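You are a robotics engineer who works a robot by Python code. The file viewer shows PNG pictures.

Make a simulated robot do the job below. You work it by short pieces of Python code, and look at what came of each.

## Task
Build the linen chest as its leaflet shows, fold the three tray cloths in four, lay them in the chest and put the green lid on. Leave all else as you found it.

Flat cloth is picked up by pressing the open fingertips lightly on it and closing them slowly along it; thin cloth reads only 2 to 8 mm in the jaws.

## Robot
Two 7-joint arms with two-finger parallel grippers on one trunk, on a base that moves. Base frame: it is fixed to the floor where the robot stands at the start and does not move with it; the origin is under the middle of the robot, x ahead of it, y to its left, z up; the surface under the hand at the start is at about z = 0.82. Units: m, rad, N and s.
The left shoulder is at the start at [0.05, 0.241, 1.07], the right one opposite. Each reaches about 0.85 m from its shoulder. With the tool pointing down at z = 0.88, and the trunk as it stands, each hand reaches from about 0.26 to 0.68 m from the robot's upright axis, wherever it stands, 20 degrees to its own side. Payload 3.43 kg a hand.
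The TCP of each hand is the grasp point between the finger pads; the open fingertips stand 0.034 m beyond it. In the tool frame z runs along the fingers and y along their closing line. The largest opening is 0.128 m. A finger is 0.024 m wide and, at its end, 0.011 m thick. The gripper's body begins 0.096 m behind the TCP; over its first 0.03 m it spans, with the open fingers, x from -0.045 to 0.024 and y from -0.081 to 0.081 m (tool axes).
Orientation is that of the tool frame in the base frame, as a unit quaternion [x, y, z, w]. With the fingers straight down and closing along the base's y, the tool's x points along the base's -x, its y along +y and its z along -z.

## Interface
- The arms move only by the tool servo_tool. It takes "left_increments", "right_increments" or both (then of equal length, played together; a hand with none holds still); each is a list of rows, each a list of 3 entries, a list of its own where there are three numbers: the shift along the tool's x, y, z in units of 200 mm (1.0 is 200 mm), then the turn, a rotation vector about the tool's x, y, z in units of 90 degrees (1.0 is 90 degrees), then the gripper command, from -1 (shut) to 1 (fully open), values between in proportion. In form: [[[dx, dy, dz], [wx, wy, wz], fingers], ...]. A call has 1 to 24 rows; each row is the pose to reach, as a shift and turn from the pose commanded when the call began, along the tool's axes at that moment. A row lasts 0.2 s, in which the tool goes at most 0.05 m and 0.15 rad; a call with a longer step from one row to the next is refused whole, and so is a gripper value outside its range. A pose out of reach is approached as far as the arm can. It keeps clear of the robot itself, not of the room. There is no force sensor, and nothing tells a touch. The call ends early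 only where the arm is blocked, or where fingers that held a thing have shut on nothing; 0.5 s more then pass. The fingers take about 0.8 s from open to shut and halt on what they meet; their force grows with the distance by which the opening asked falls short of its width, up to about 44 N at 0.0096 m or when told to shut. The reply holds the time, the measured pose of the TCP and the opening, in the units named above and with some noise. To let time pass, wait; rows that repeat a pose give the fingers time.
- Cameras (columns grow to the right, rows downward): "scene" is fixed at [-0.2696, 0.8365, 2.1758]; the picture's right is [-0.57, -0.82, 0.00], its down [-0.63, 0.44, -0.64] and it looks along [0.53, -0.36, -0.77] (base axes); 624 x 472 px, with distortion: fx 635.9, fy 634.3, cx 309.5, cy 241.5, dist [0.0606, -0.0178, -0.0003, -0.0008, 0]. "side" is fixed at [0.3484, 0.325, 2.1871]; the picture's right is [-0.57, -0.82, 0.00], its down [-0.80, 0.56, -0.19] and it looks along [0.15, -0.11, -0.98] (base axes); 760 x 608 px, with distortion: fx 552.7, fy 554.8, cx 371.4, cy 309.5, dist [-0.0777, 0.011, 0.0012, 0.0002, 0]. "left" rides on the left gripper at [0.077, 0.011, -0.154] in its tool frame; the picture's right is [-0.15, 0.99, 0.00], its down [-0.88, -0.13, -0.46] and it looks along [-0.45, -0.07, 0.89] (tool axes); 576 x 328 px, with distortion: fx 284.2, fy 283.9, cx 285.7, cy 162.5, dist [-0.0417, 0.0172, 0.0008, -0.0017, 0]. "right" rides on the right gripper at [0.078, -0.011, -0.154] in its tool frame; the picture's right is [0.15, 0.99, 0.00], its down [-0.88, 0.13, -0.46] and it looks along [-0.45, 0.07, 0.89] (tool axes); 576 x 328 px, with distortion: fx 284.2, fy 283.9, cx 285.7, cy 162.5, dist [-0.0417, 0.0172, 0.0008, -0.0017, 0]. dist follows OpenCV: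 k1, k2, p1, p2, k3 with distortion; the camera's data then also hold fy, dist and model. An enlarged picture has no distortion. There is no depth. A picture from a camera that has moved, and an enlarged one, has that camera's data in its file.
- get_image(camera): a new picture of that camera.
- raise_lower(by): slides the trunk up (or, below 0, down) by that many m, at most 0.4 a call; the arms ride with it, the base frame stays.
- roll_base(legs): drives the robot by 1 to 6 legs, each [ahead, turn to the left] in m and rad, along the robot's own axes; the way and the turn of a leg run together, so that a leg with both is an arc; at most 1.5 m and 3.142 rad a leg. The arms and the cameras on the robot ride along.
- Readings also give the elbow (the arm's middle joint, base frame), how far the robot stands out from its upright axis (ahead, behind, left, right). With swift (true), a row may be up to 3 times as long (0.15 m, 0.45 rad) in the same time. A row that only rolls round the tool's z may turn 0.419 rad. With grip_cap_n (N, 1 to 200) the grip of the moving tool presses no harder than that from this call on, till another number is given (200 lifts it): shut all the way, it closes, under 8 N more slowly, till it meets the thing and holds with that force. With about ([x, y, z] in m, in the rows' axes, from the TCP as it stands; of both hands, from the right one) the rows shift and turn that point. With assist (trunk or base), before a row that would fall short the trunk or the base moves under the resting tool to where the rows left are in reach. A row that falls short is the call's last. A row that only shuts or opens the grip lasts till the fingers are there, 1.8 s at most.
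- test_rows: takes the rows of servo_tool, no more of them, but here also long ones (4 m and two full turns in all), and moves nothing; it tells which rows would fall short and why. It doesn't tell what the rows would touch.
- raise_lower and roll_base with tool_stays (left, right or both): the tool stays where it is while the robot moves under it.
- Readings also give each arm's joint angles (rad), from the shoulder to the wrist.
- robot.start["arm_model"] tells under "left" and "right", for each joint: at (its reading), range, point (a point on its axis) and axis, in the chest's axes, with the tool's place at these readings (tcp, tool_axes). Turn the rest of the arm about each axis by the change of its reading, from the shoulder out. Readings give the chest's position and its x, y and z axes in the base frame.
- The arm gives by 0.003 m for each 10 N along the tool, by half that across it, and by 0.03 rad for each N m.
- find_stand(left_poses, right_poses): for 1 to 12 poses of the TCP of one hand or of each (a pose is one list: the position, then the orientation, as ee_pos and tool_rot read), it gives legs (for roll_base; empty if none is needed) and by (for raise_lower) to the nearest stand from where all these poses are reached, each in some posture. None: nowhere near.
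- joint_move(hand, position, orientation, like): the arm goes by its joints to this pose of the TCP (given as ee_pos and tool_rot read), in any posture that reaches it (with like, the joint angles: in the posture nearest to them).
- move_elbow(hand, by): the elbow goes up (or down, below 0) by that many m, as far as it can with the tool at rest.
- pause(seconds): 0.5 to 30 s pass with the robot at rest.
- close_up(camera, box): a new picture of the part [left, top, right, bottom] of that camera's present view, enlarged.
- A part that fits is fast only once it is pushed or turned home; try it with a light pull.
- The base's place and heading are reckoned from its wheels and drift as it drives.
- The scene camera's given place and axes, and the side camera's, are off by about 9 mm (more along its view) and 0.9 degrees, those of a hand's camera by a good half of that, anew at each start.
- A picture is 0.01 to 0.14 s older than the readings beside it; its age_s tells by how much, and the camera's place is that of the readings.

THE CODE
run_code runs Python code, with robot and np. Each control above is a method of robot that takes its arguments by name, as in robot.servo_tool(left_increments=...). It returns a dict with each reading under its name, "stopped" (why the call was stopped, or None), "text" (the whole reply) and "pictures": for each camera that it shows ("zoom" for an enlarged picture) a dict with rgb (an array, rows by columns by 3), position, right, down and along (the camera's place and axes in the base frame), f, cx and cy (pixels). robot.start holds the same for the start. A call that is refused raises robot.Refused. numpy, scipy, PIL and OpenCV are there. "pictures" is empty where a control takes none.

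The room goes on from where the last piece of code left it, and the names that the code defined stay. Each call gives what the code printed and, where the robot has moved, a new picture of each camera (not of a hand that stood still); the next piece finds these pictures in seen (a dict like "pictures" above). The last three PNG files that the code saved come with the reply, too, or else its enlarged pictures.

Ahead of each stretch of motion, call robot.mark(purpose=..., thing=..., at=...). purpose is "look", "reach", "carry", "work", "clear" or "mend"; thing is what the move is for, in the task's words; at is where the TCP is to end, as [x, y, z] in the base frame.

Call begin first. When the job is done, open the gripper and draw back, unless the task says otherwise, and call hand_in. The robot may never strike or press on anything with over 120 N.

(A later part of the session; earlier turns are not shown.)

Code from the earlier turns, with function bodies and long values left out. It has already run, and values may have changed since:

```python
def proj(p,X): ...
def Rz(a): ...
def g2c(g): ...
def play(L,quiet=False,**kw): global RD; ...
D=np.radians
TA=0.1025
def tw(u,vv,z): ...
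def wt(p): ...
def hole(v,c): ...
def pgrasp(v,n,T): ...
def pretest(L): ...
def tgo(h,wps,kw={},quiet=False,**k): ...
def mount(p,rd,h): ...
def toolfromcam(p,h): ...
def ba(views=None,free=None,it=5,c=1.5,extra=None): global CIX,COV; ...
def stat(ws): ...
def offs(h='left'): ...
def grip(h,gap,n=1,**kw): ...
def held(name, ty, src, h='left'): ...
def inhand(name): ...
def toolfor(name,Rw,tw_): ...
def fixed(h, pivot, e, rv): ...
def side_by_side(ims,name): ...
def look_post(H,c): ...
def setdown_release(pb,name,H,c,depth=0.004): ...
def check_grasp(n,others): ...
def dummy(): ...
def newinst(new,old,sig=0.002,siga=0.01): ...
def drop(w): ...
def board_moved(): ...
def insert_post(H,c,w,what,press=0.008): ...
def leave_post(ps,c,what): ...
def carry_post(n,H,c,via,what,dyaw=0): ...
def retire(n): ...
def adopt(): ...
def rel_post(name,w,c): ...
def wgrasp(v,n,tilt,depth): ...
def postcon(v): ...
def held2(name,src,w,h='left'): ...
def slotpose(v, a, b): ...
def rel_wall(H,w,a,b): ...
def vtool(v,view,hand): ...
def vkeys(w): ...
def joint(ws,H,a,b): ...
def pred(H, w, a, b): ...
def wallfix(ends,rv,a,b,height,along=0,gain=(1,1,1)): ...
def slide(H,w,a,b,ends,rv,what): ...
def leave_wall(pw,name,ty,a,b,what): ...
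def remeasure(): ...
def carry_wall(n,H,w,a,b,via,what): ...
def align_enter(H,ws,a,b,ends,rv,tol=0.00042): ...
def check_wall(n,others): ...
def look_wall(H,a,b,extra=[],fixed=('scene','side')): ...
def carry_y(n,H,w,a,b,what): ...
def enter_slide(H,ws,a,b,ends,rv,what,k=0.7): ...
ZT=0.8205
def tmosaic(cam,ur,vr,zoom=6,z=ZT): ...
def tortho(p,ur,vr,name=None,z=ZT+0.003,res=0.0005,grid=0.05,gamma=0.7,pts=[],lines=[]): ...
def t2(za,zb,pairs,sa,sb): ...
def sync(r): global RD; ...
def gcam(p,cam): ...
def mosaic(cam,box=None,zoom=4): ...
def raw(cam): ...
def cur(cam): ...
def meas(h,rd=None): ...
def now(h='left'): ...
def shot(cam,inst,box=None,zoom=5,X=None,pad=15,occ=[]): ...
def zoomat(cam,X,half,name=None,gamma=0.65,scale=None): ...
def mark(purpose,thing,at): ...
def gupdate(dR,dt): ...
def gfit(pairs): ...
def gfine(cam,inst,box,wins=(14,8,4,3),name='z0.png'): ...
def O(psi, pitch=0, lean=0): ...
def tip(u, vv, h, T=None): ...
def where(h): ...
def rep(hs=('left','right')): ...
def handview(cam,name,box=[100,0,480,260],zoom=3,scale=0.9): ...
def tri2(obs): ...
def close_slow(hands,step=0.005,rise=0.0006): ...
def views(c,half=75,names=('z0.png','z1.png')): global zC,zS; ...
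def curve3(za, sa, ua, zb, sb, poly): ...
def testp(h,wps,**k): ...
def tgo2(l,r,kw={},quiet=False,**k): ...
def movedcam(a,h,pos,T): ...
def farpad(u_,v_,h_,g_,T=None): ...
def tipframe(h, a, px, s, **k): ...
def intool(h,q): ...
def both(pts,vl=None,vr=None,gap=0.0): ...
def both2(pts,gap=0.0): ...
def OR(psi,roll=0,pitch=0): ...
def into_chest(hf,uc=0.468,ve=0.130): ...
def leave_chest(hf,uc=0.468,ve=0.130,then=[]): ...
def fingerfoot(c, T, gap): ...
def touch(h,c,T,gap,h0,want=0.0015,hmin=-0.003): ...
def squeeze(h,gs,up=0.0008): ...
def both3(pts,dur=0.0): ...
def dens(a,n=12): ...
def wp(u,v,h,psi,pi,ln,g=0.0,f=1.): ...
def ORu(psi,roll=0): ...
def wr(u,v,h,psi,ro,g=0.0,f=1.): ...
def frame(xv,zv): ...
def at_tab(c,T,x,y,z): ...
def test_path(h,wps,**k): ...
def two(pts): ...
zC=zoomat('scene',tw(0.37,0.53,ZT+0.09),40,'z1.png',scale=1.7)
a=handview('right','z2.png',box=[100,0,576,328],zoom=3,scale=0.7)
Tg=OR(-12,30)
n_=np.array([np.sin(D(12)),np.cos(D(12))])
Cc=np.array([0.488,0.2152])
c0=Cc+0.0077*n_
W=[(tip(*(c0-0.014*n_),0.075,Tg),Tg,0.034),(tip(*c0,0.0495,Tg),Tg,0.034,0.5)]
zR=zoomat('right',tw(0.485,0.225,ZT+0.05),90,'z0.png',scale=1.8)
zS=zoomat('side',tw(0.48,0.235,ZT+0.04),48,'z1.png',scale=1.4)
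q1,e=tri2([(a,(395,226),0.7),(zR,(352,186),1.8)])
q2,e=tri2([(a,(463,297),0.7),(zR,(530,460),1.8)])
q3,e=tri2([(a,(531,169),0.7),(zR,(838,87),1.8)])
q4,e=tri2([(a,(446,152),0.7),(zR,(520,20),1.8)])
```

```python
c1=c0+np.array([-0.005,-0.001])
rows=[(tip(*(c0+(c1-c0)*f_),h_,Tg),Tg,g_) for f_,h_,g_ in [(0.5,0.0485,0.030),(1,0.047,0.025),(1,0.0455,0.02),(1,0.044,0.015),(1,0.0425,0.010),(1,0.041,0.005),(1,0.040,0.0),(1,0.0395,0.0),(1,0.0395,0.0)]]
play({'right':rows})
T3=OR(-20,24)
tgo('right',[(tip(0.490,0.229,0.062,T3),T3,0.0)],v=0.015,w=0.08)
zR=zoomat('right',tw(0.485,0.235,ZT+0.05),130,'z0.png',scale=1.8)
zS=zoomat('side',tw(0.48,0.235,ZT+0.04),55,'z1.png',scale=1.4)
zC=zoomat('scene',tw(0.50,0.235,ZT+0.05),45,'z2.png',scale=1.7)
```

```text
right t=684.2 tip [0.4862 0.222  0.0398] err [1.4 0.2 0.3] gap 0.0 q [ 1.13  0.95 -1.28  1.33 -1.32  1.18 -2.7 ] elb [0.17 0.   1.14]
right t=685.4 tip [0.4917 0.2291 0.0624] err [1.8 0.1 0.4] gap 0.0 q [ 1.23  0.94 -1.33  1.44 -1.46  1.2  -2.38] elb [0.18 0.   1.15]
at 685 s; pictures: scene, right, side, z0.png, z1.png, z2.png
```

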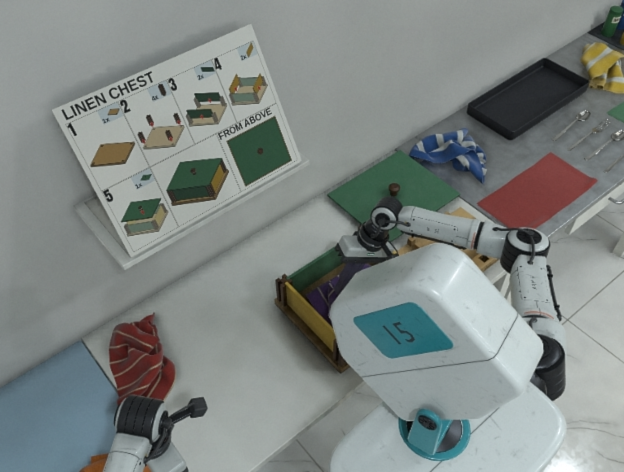

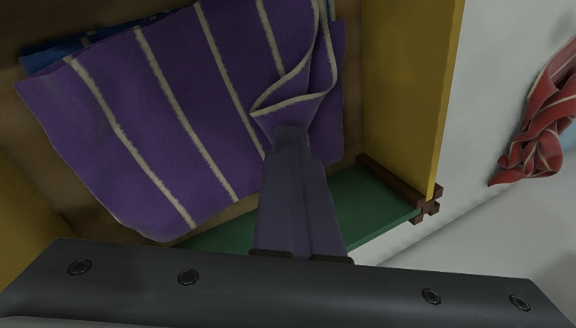

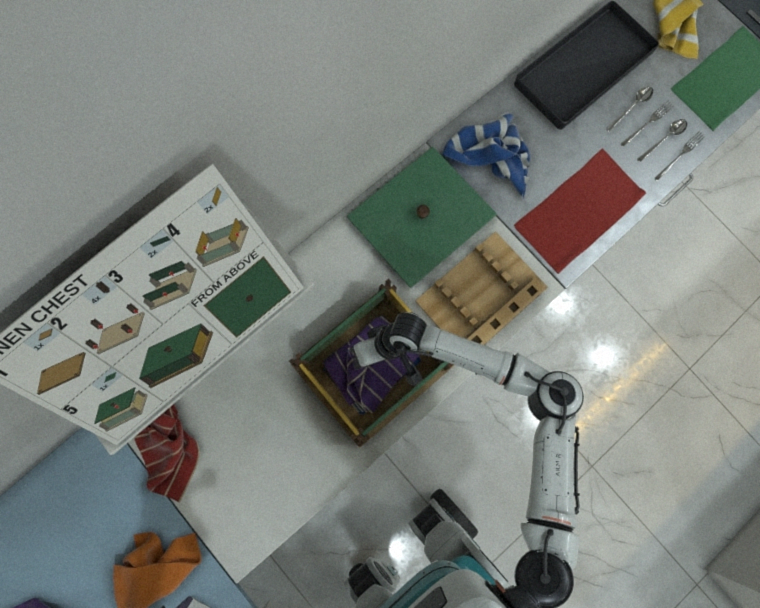

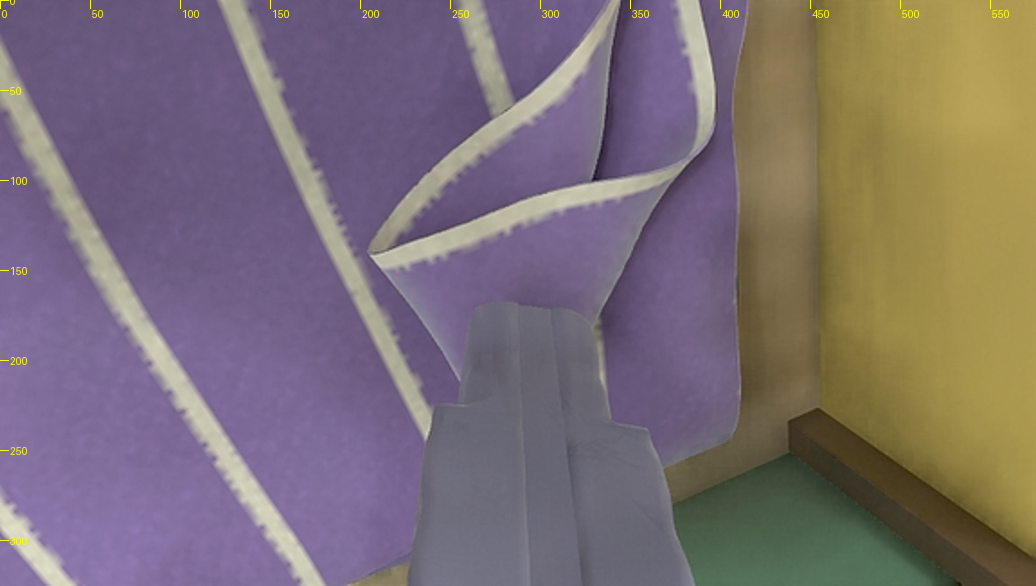

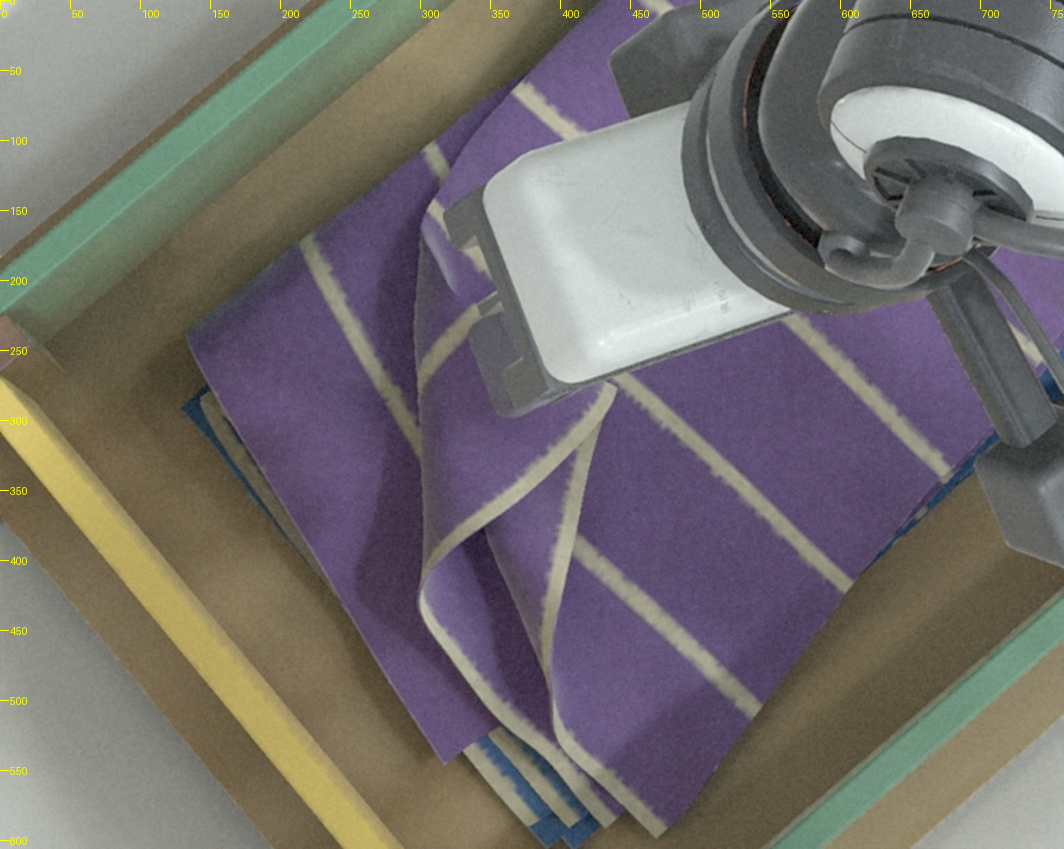

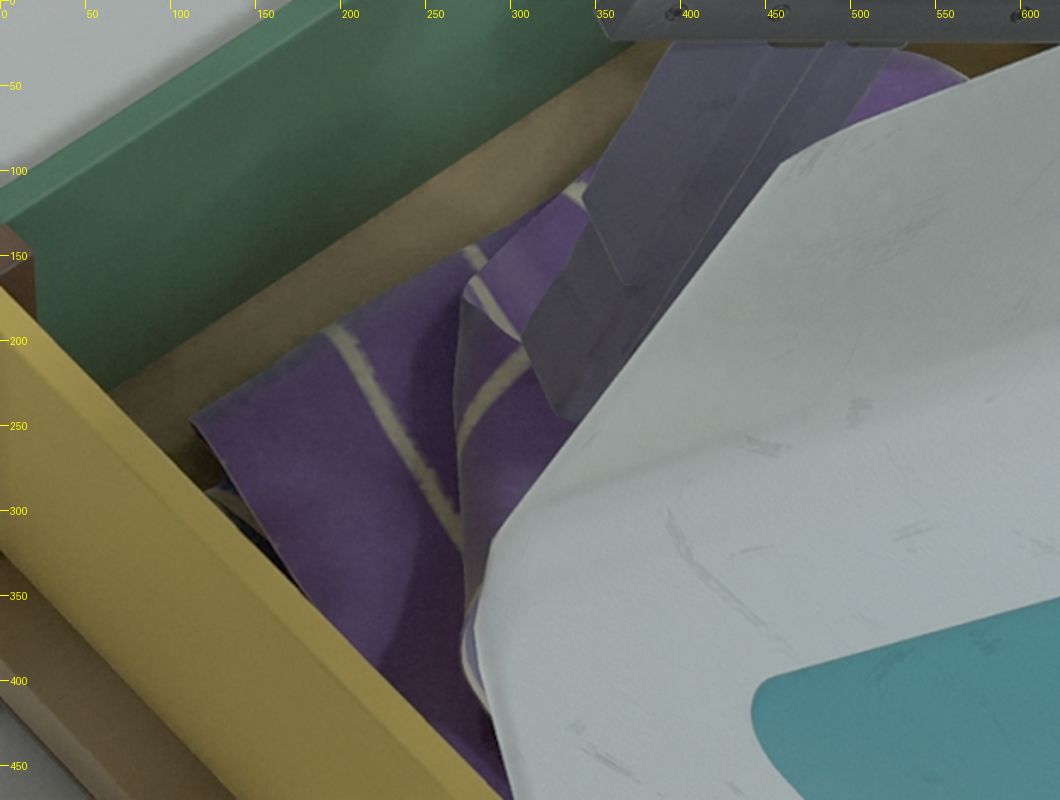

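```python
q,e=tri2([(zR,(371,252),1.8),(zS,(615,385),1.4)]);print('apex',q,e)
for p_ in [(400,290),(430,335),(460,380)]: print('crease',p_,curve3(zR,1.8,p_,zS,1.4,[(615,385),(560,355),(490,305),(455,290)])[:2])
for p_ in [(420,248),(520,208),(600,192),(680,172)]: print('upper edge',p_,curve3(zR,1.8,p_,zS,1.4,[(615,390),(590,430),(540,480),(450,540),(428,580),(425,610)])[:2])
for p_ in [(245,20),(300,150),(350,270),(410,400)]: print('stripe2',p_,curve3(zR,1.8,p_,zS,1.4,[(435,210),(520,290),(620,375),(740,480),(850,585)])[:2])
print('s1 crease',tri2([(zC,(525,355),1.7),(zS,(485,308),1.4)]),'flapfold',tri2([(zC,(473,282),1.7),(zS,(430,207),1.4)]))
# project the model fingertips into the views
p,T=meas('right')
for nm,z_,s_ in [('R',zR,1.8),('S',zS,1.4),('C',zC,1.7)]:
    print(nm,[((proj(z_,[p+T@np.array([x_,y_,0.034])])[0]+.5)*s_).round(0).tolist() for x_,y_ in [(0.012,0.011),(-0.012,0.011),(0.012,-0.011),(0.012,0)]])
```

```text
apex [0.4739 0.2135 0.0344] [0.0005, 0.0005]
crease (400, 290) (array([0.4787, 0.2154, 0.0431]), 0.0)
crease (430, 335) (array([0.4913, 0.2195, 0.0403]), 0.0001)
crease (460, 380) (array([0.5009, 0.2221, 0.0441]), 0.0)
upper edge (420, 248) (array([0.4708, 0.22  , 0.0464]), 0.0001)
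upper edge (520, 208) (array([0.4679, 0.2383, 0.0513]), 0.0001)
upper edge (600, 192) (array([0.4684, 0.2522, 0.0554]), 0.0001)
upper edge (680, 172) (array([0.4706, 0.2695, 0.0542]), 0.0)
stripe2 (245, 20) (array([0.4285, 0.2043, 0.0342]), 0.0)
stripe2 (300, 150) (array([0.4524, 0.2072, 0.0311]), 0.0001)
stripe2 (350, 270) (array([0.4792, 0.2106, 0.0267]), 0.0)
stripe2 (410, 400) (array([0.5125, 0.2154, 0.0255]), 0.0)
s1 crease (array([0.5096, 0.2266, 0.0488]), [0.0014, 0.0014]) flapfold (array([0.5375, 0.2191, 0.0396]), [0.0001, 0.0001])
R [[595.0, 312.0], [574.0, 432.0], [471.0, 296.0], [534.0, 304.0]]
S [[497.0, 424.0], [462.0, 332.0], [575.0, 397.0], [536.0, 411.0]]
C [[556.0, 422.0], [515.0, 335.0], [644.0, 420.0], [601.0, 421.0]]
at 685 s; pictures: none, as the robot has not moved
```

```python
Tg=OR(-15,32);n_=np.array([np.sin(D(15)),np.cos(D(15))]);Cc=np.array([0.489,0.218])
def lowtip(s,h,g,T=None,f=1.):
    T=Tg if T is None else T
    e=tw(*(Cc+s*n_),ZT+h);return (e+T[:,1]*g/2-0.034*T[:,2],T,g,f)
W=[lowtip(-0.016,0.055,0.03),lowtip(-0.016,0.0315,0.044,f=0.7),lowtip(0.016,0.0325,0.044,f=0.5)]
mark('mend','tray cloth',W[-1][0])
tgo('right',W,v=0.02,blend=0.006)
zR=zoomat('right',tw(0.49,0.24,ZT+0.05),110,'z0.png',scale=1.8)
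zS=zoomat('side',tw(0.48,0.24,ZT+0.04),50,'z1.png',scale=1.4)
zC=zoomat('scene',tw(0.50,0.24,ZT+0.05),45,'z2.png',scale=1.7)
```

```text
right t=687.5 tip [0.4994 0.252  0.0441] err [1.3 0.7 0. ] gap 0.0444 q [ 1.16  0.91 -1.31  1.35 -1.33  1.11 -2.6 ] elb [0.18 0.01 1.14]
at 687 s; pictures: scene, right, side, z0.png, z1.png, z2.png
```

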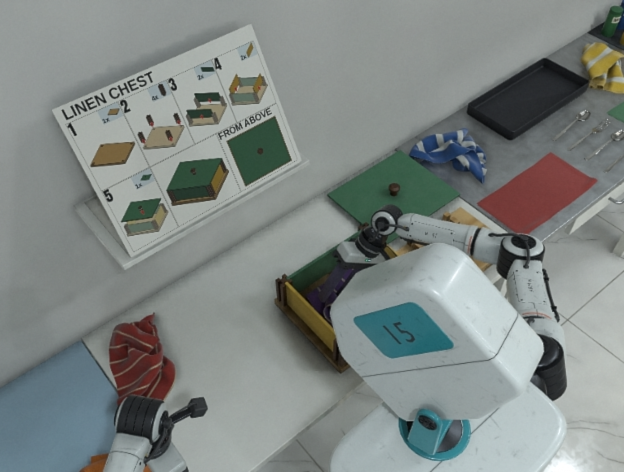

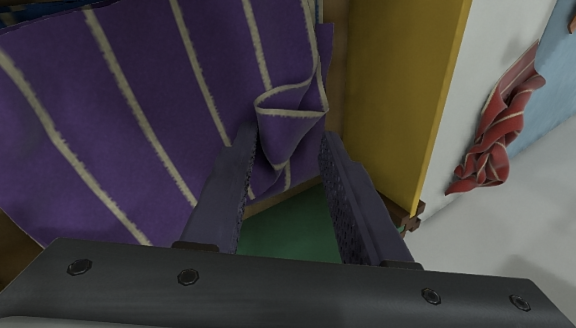

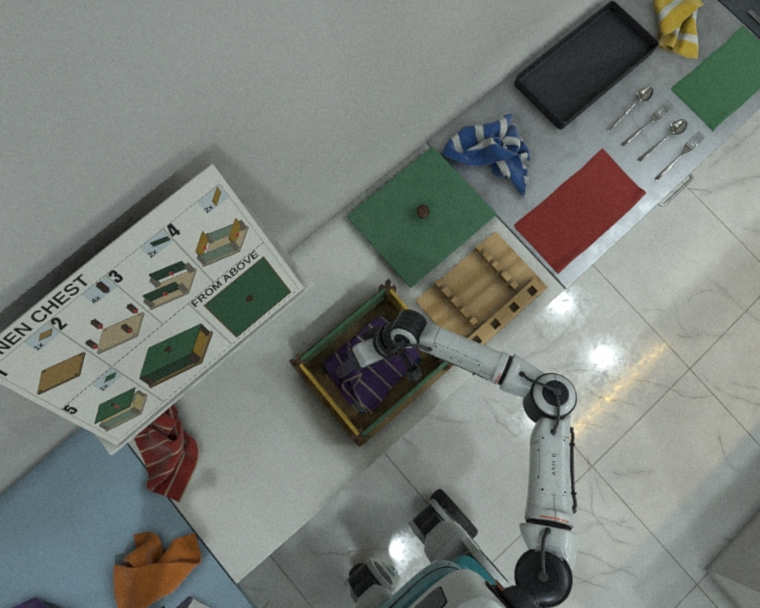

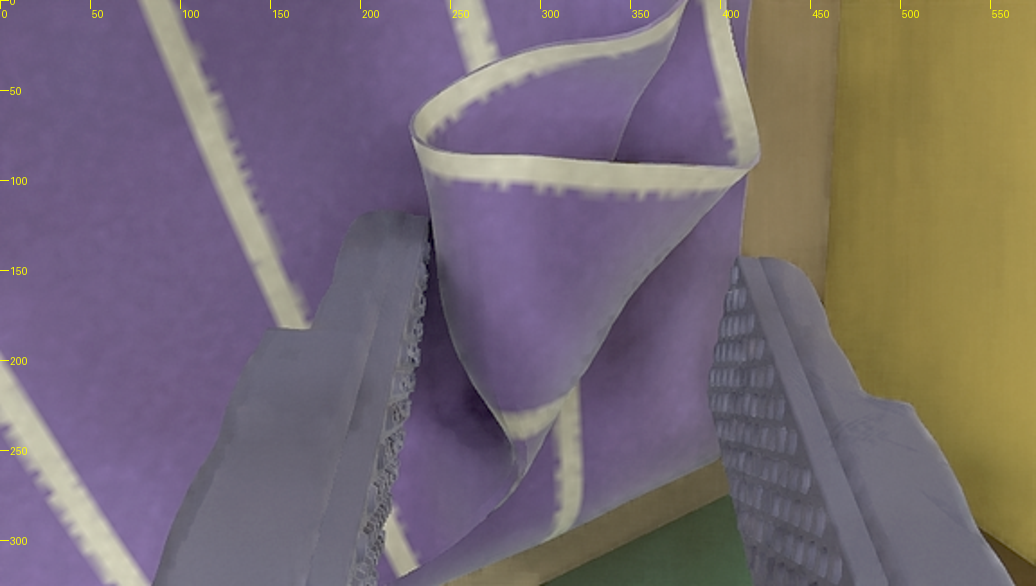

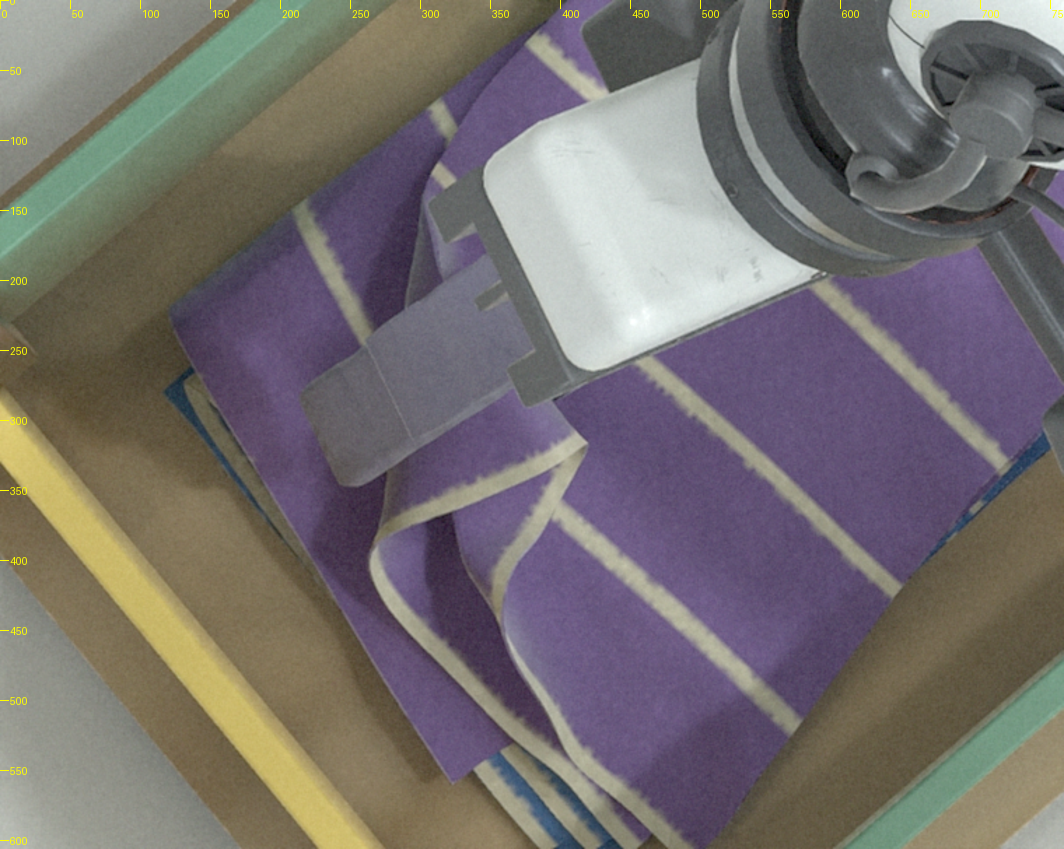

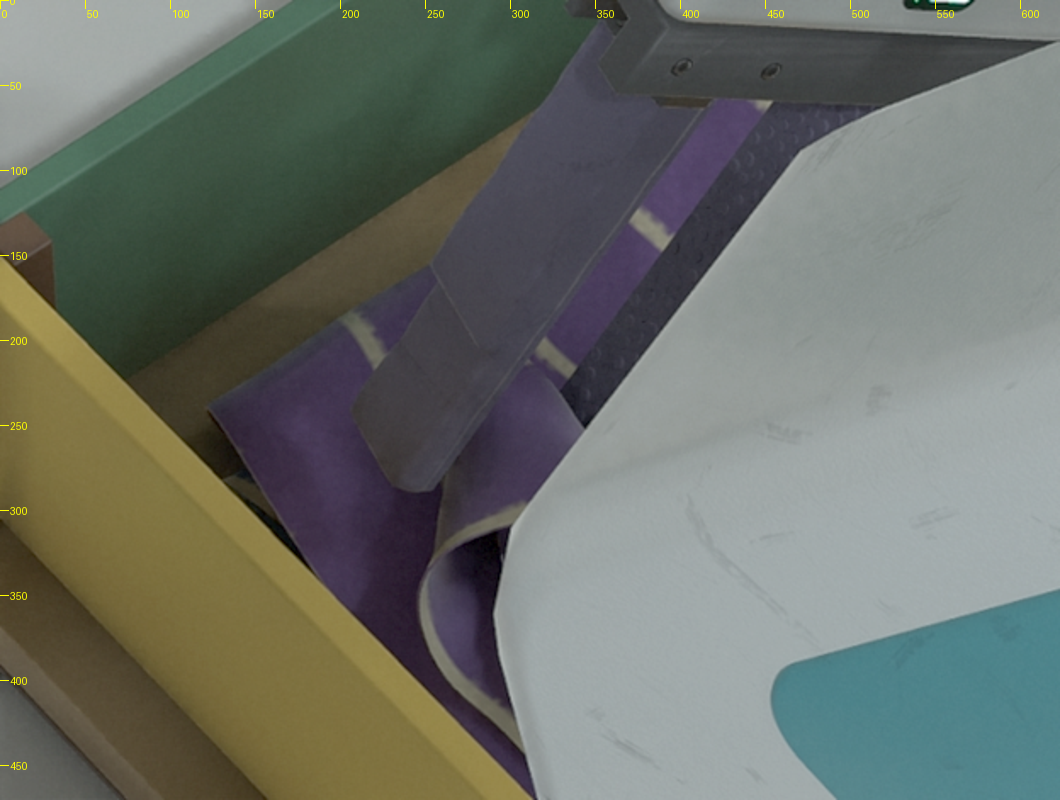

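```python
q,e=tri2([(zR,(411,130),1.8),(zS,(586,443),1.4)]);print('apex',q,e,intool('right',q))
q,e=tri2([(zR,(503,420),1.8),(zC,(532,362),1.7)]);print('s1',q,e,intool('right',q))
for p_ in [(440,165),(550,172),(650,175),(745,175)]:
    q,e,_=curve3(zR,1.8,p_,zS,1.4,[(586,443),(540,465),(460,495),(390,525),(375,560)]);print('upper edge',p_,q,e,intool('right',q))
for p_ in [(432,220),(450,320),(480,385)]:
    q,e,_=curve3(zR,1.8,p_,zC,1.7,[(532,362),(560,392),(585,428),(610,470)]);print('crease',p_,q,e,intool('right',q))
```

```text
apex [0.4688 0.234  0.0347] [0.0006, 0.0006] [ 0.0251 -0.0263 -0.0055]
s1 [0.507  0.234  0.0524] [0.0006, 0.0006] [-0.012  -0.0088 -0.0151]
upper edge (440, 165) [0.4691 0.2336 0.045 ] 0.0006 [ 0.0247 -0.0211 -0.0144]
upper edge (550, 172) [0.4708 0.2445 0.0544] 0.0 [ 0.0257 -0.0069 -0.0166]
upper edge (650, 175) [0.477  0.2611 0.0533] 0.0 [ 0.0239  0.0075 -0.0063]
upper edge (745, 175) [0.4825 0.2778 0.0535] 0.0 [0.0229 0.0225 0.0028]
crease (432, 220) [0.4809 0.2337 0.0389] 0.0005 [ 0.0133 -0.0218 -0.0075]
crease (450, 320) [0.494  0.232  0.0435] 0.0 [ 0.0001 -0.0179 -0.0104]
crease (480, 385) [0.5029 0.2328 0.0488] 0.0 [-0.0083 -0.0126 -0.0132]
at 687 s; pictures: none, as the robot has not moved
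```

```python
rows=[lowtip(s_,h_,g_)[:3] for s_,h_,g_ in [(0.018,0.033,0.038),(0.020,0.0335,0.030),(0.022,0.034,0.022),(0.024,0.0345,0.014),(0.026,0.035,0.006),(0.027,0.035,0.0),(0.027,0.0353,0.0),(0.027,0.035,0.0)]]
play({'right':rows})
T3=OR(-32,25)
tgo('right',[(tip(0.505,0.25,0.066,T3),T3,0.0)],v=0.015,w=0.1)
zR=zoomat('right',tw(0.49,0.25,ZT+0.05),130,'z0.png',scale=1.8)
zS=zoomat('side',tw(0.48,0.24,ZT+0.04),55,'z1.png',scale=1.4)
zC=zoomat('scene',tw(0.50,0.245,ZT+0.05),45,'z2.png',scale=1.7)
```

```text
right t=689.1 tip [0.4975 0.2446 0.0354] err [1.5 0.5 0.4] gap 0.002 q [ 1.13  0.92 -1.31  1.32 -1.31  1.11 -2.64] elb [0.18 0.01 1.13]
right t=690.6 tip [0.5062 0.2504 0.0665] err [1.2 0.4 0.5] gap 0.002 q [ 1.25  0.93 -1.38  1.52 -1.56  1.1  -2.06] elb [0.19 0.01 1.16]
at 691 s; pictures: scene, right, side, z0.png, z1.png, z2.png
```

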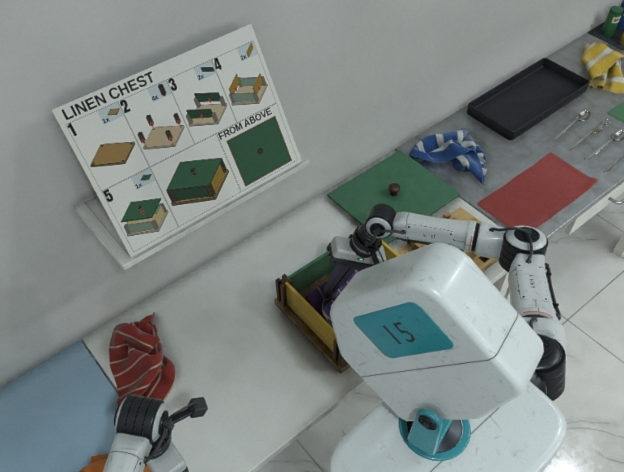

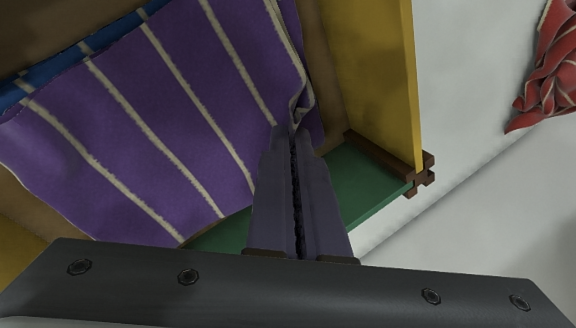

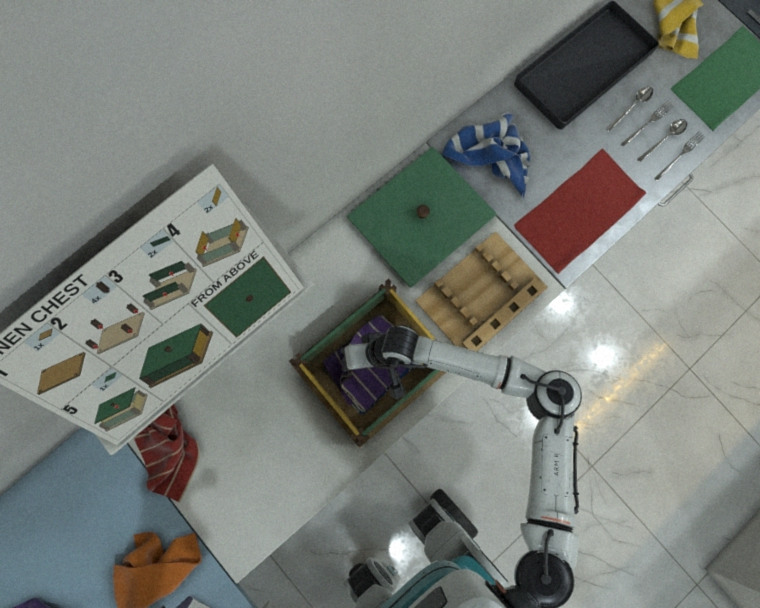

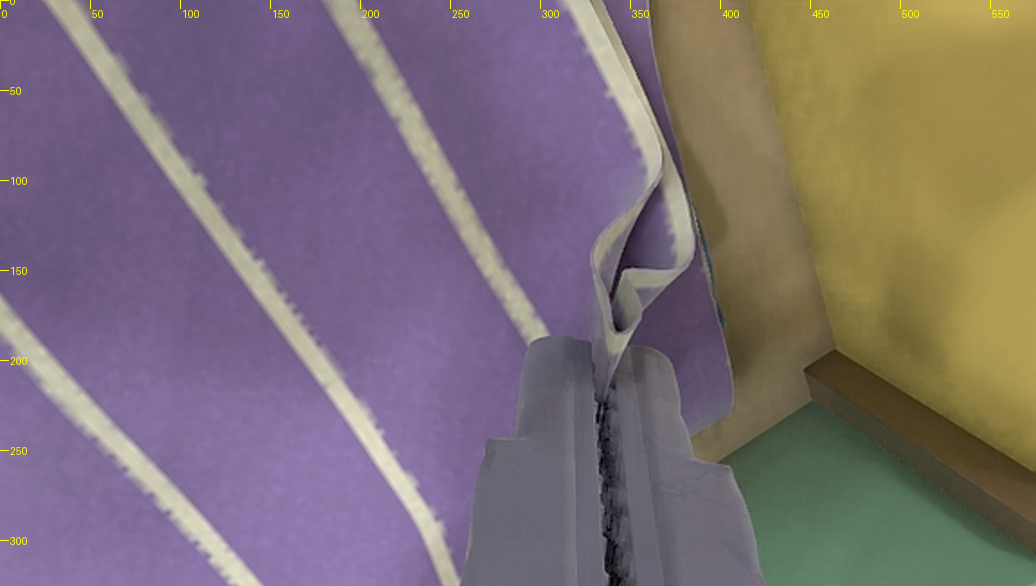

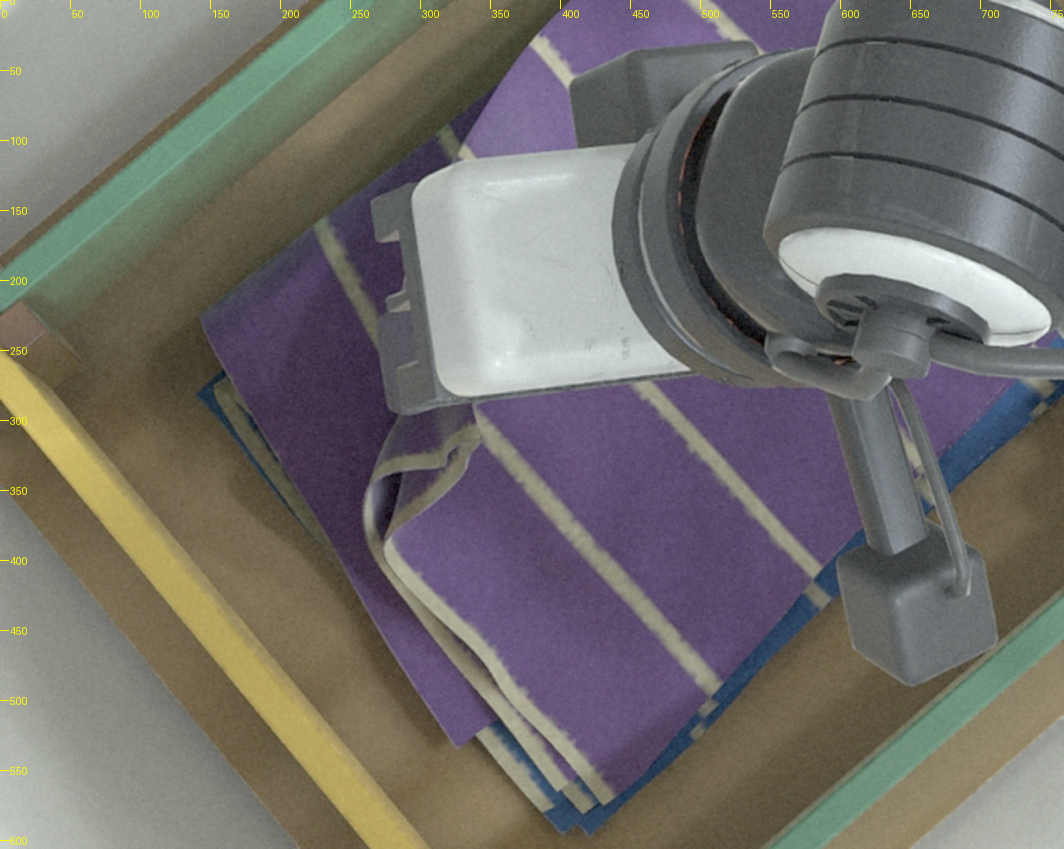

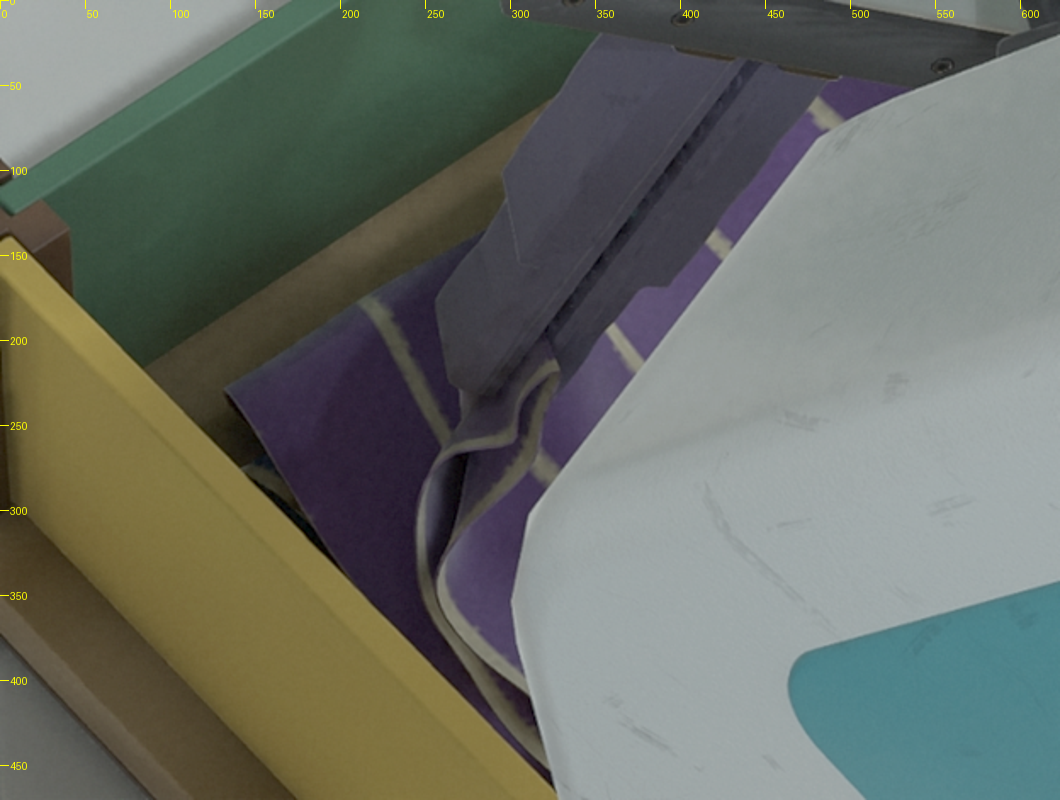

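```python
T4=OR(-60,16);T5=OR(-84,9)
W=[(tip(0.52,0.257,0.062,T4),T4,0.0),(tip(0.535,0.260,0.043,T5),T5,0.0)]
mark('mend','tray cloth',W[-1][0])
tgo('right',W,v=0.015,w=0.13,blend=0.01)
a=handview('right','z0.png',box=[60,0,480,328],zoom=3,scale=0.8)
zS=zoomat('side',tw(0.48,0.23,ZT+0.04),65,'z1.png',scale=1.4)
zC=zoomat('scene',tw(0.51,0.245,ZT+0.05),45,'z2.png',scale=1.7)
```

```text
right t=693.0 tip [0.5363 0.2612 0.044 ] err [1.  1.2 0.9] gap 0.002 q [ 1.34  0.62 -1.47  1.31 -1.84  1.36 -0.97] elb [0.25 0.08 1.16]
at 693 s; pictures: scene, right, side, z0.png, z1.png, z2.png
```

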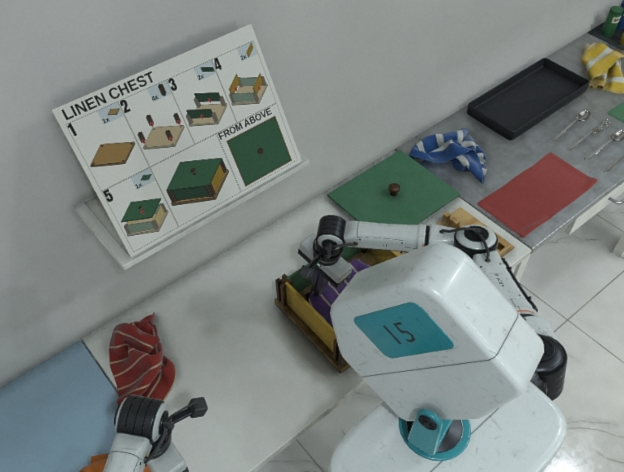

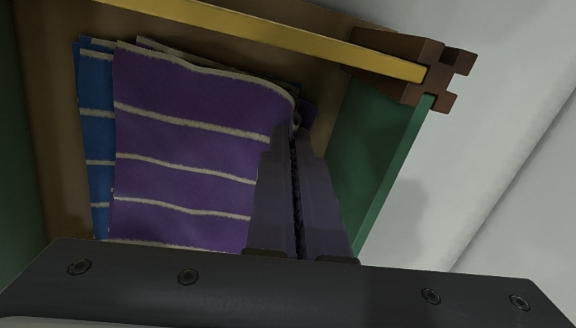

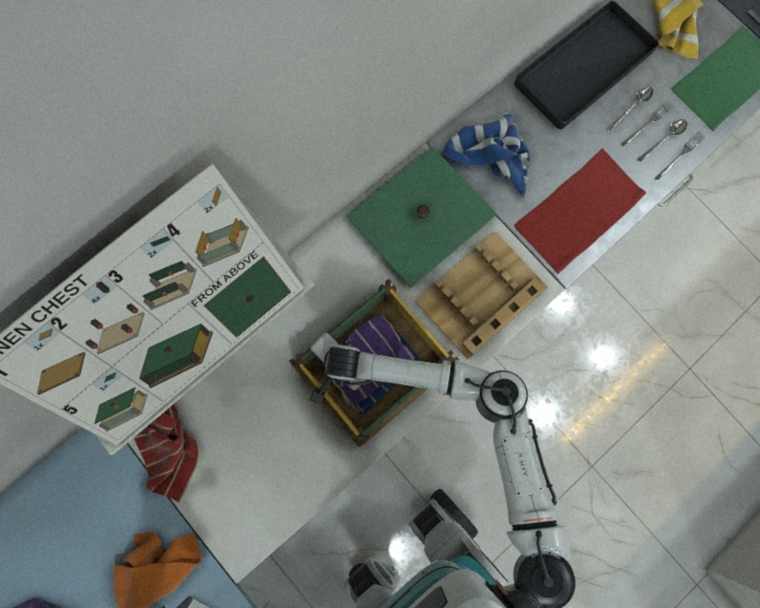

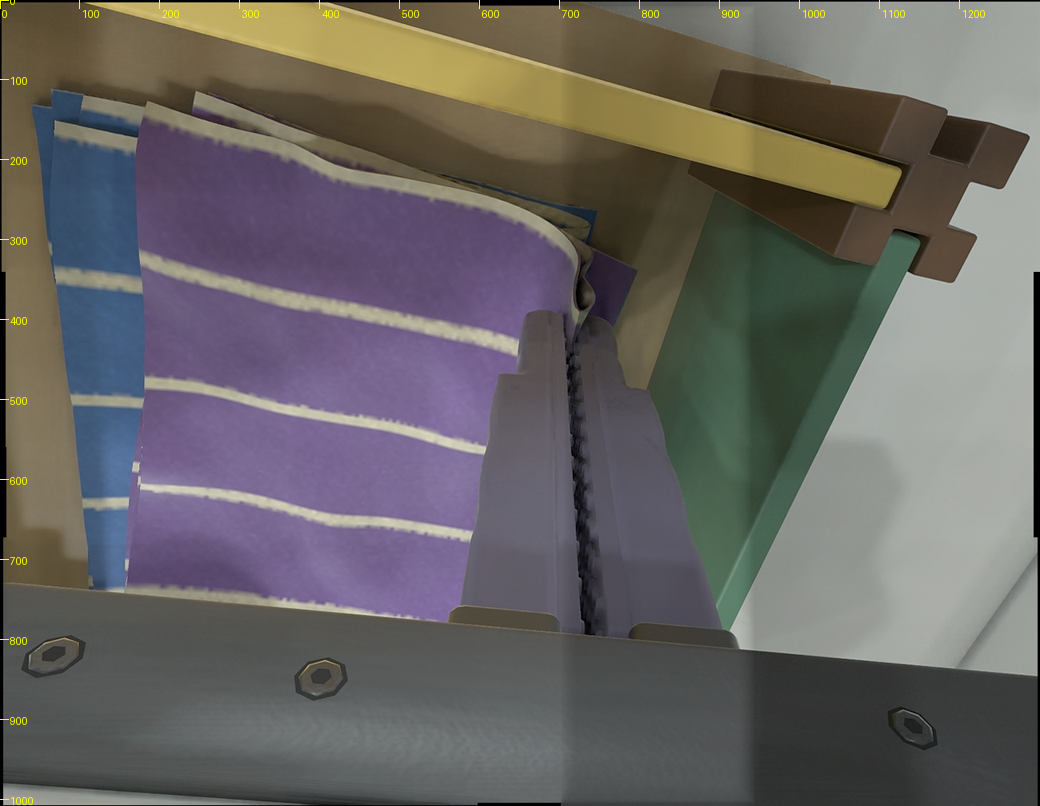

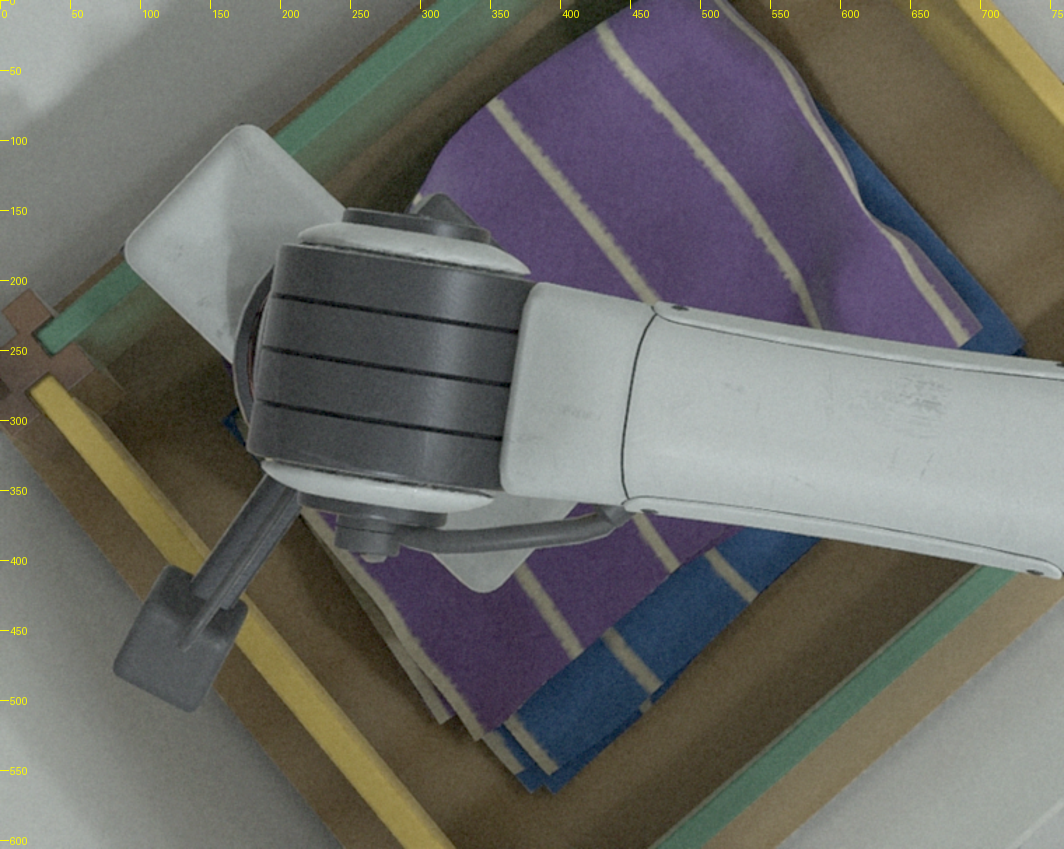

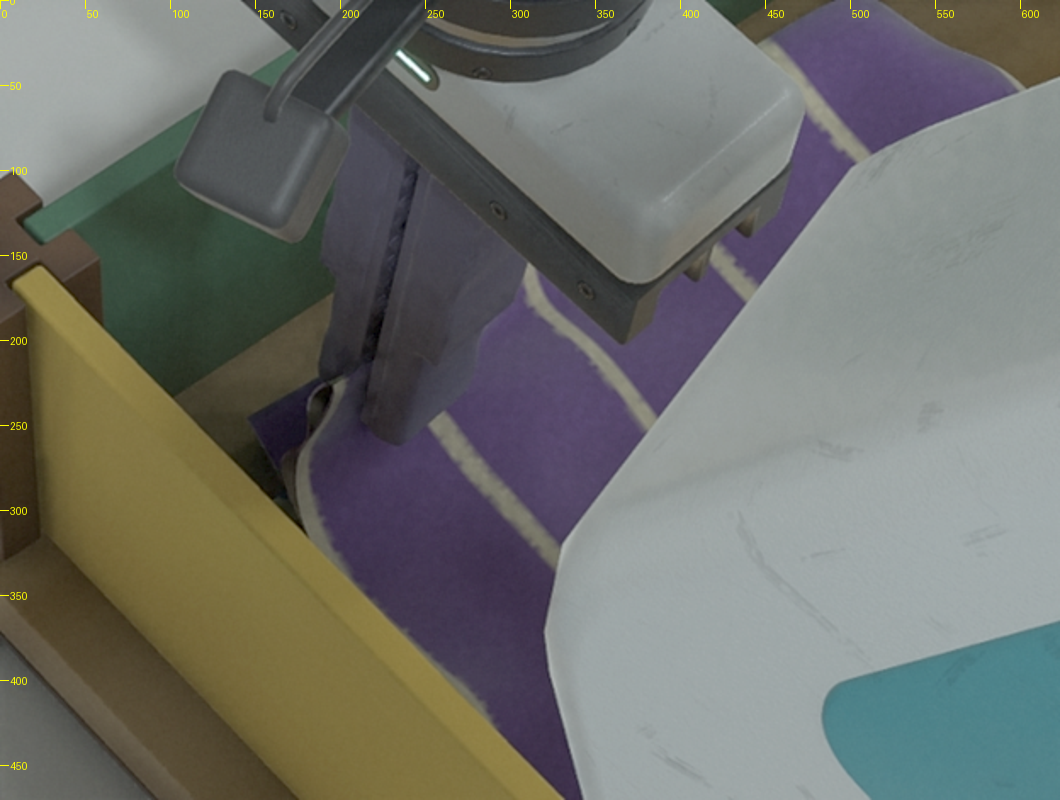

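```python
T6=OR(-84,12)
mark('clear','tray cloth',tip(0.33,0.38,0.24,O(-70,-25)))
play({'right':[(tip(0.535,0.260,0.040,T5),T5,0.0),(tip(0.535,0.260,0.038,T5),T5,0.019),(tip(0.535,0.260,0.0385,T5),T5,0.019),(tip(0.535,0.260,0.038,T5),T5,0.019),(tip(0.535,0.260,0.0385,T5),T5,0.019)]},quiet=True)
W=[(tip(0.547,0.261,0.056,T6),T6,0.019,0.35),(tip(0.544,0.262,0.085,T6),T6,0.019,0.6),(tip(0.50,0.28,0.16,T6),T6,0.024),wp(0.33,0.38,0.24,-70,-25,0,g=0.024)]
tgo('right',W,v=0.04,blend=0.02)
views((0.472,0.21,ZT+0.04),65)
tortho(tmosaic('side',(0.34,0.62),(0.03,0.37)),(0.34,0.62),(0.03,0.37),'z2.png',z=ZT+0.03)
```

```text
right t=697.0 tip [0.3305 0.3802 0.24  ] err [0.3 0.3 0.1] gap 0.024 q [ 1.51  0.82 -1.2   1.89 -1.19  1.59 -0.78] elb [0.22 0.03 1.21]
at 697 s; pictures: scene, right, side, z0.png, z1.png, z2.png
```

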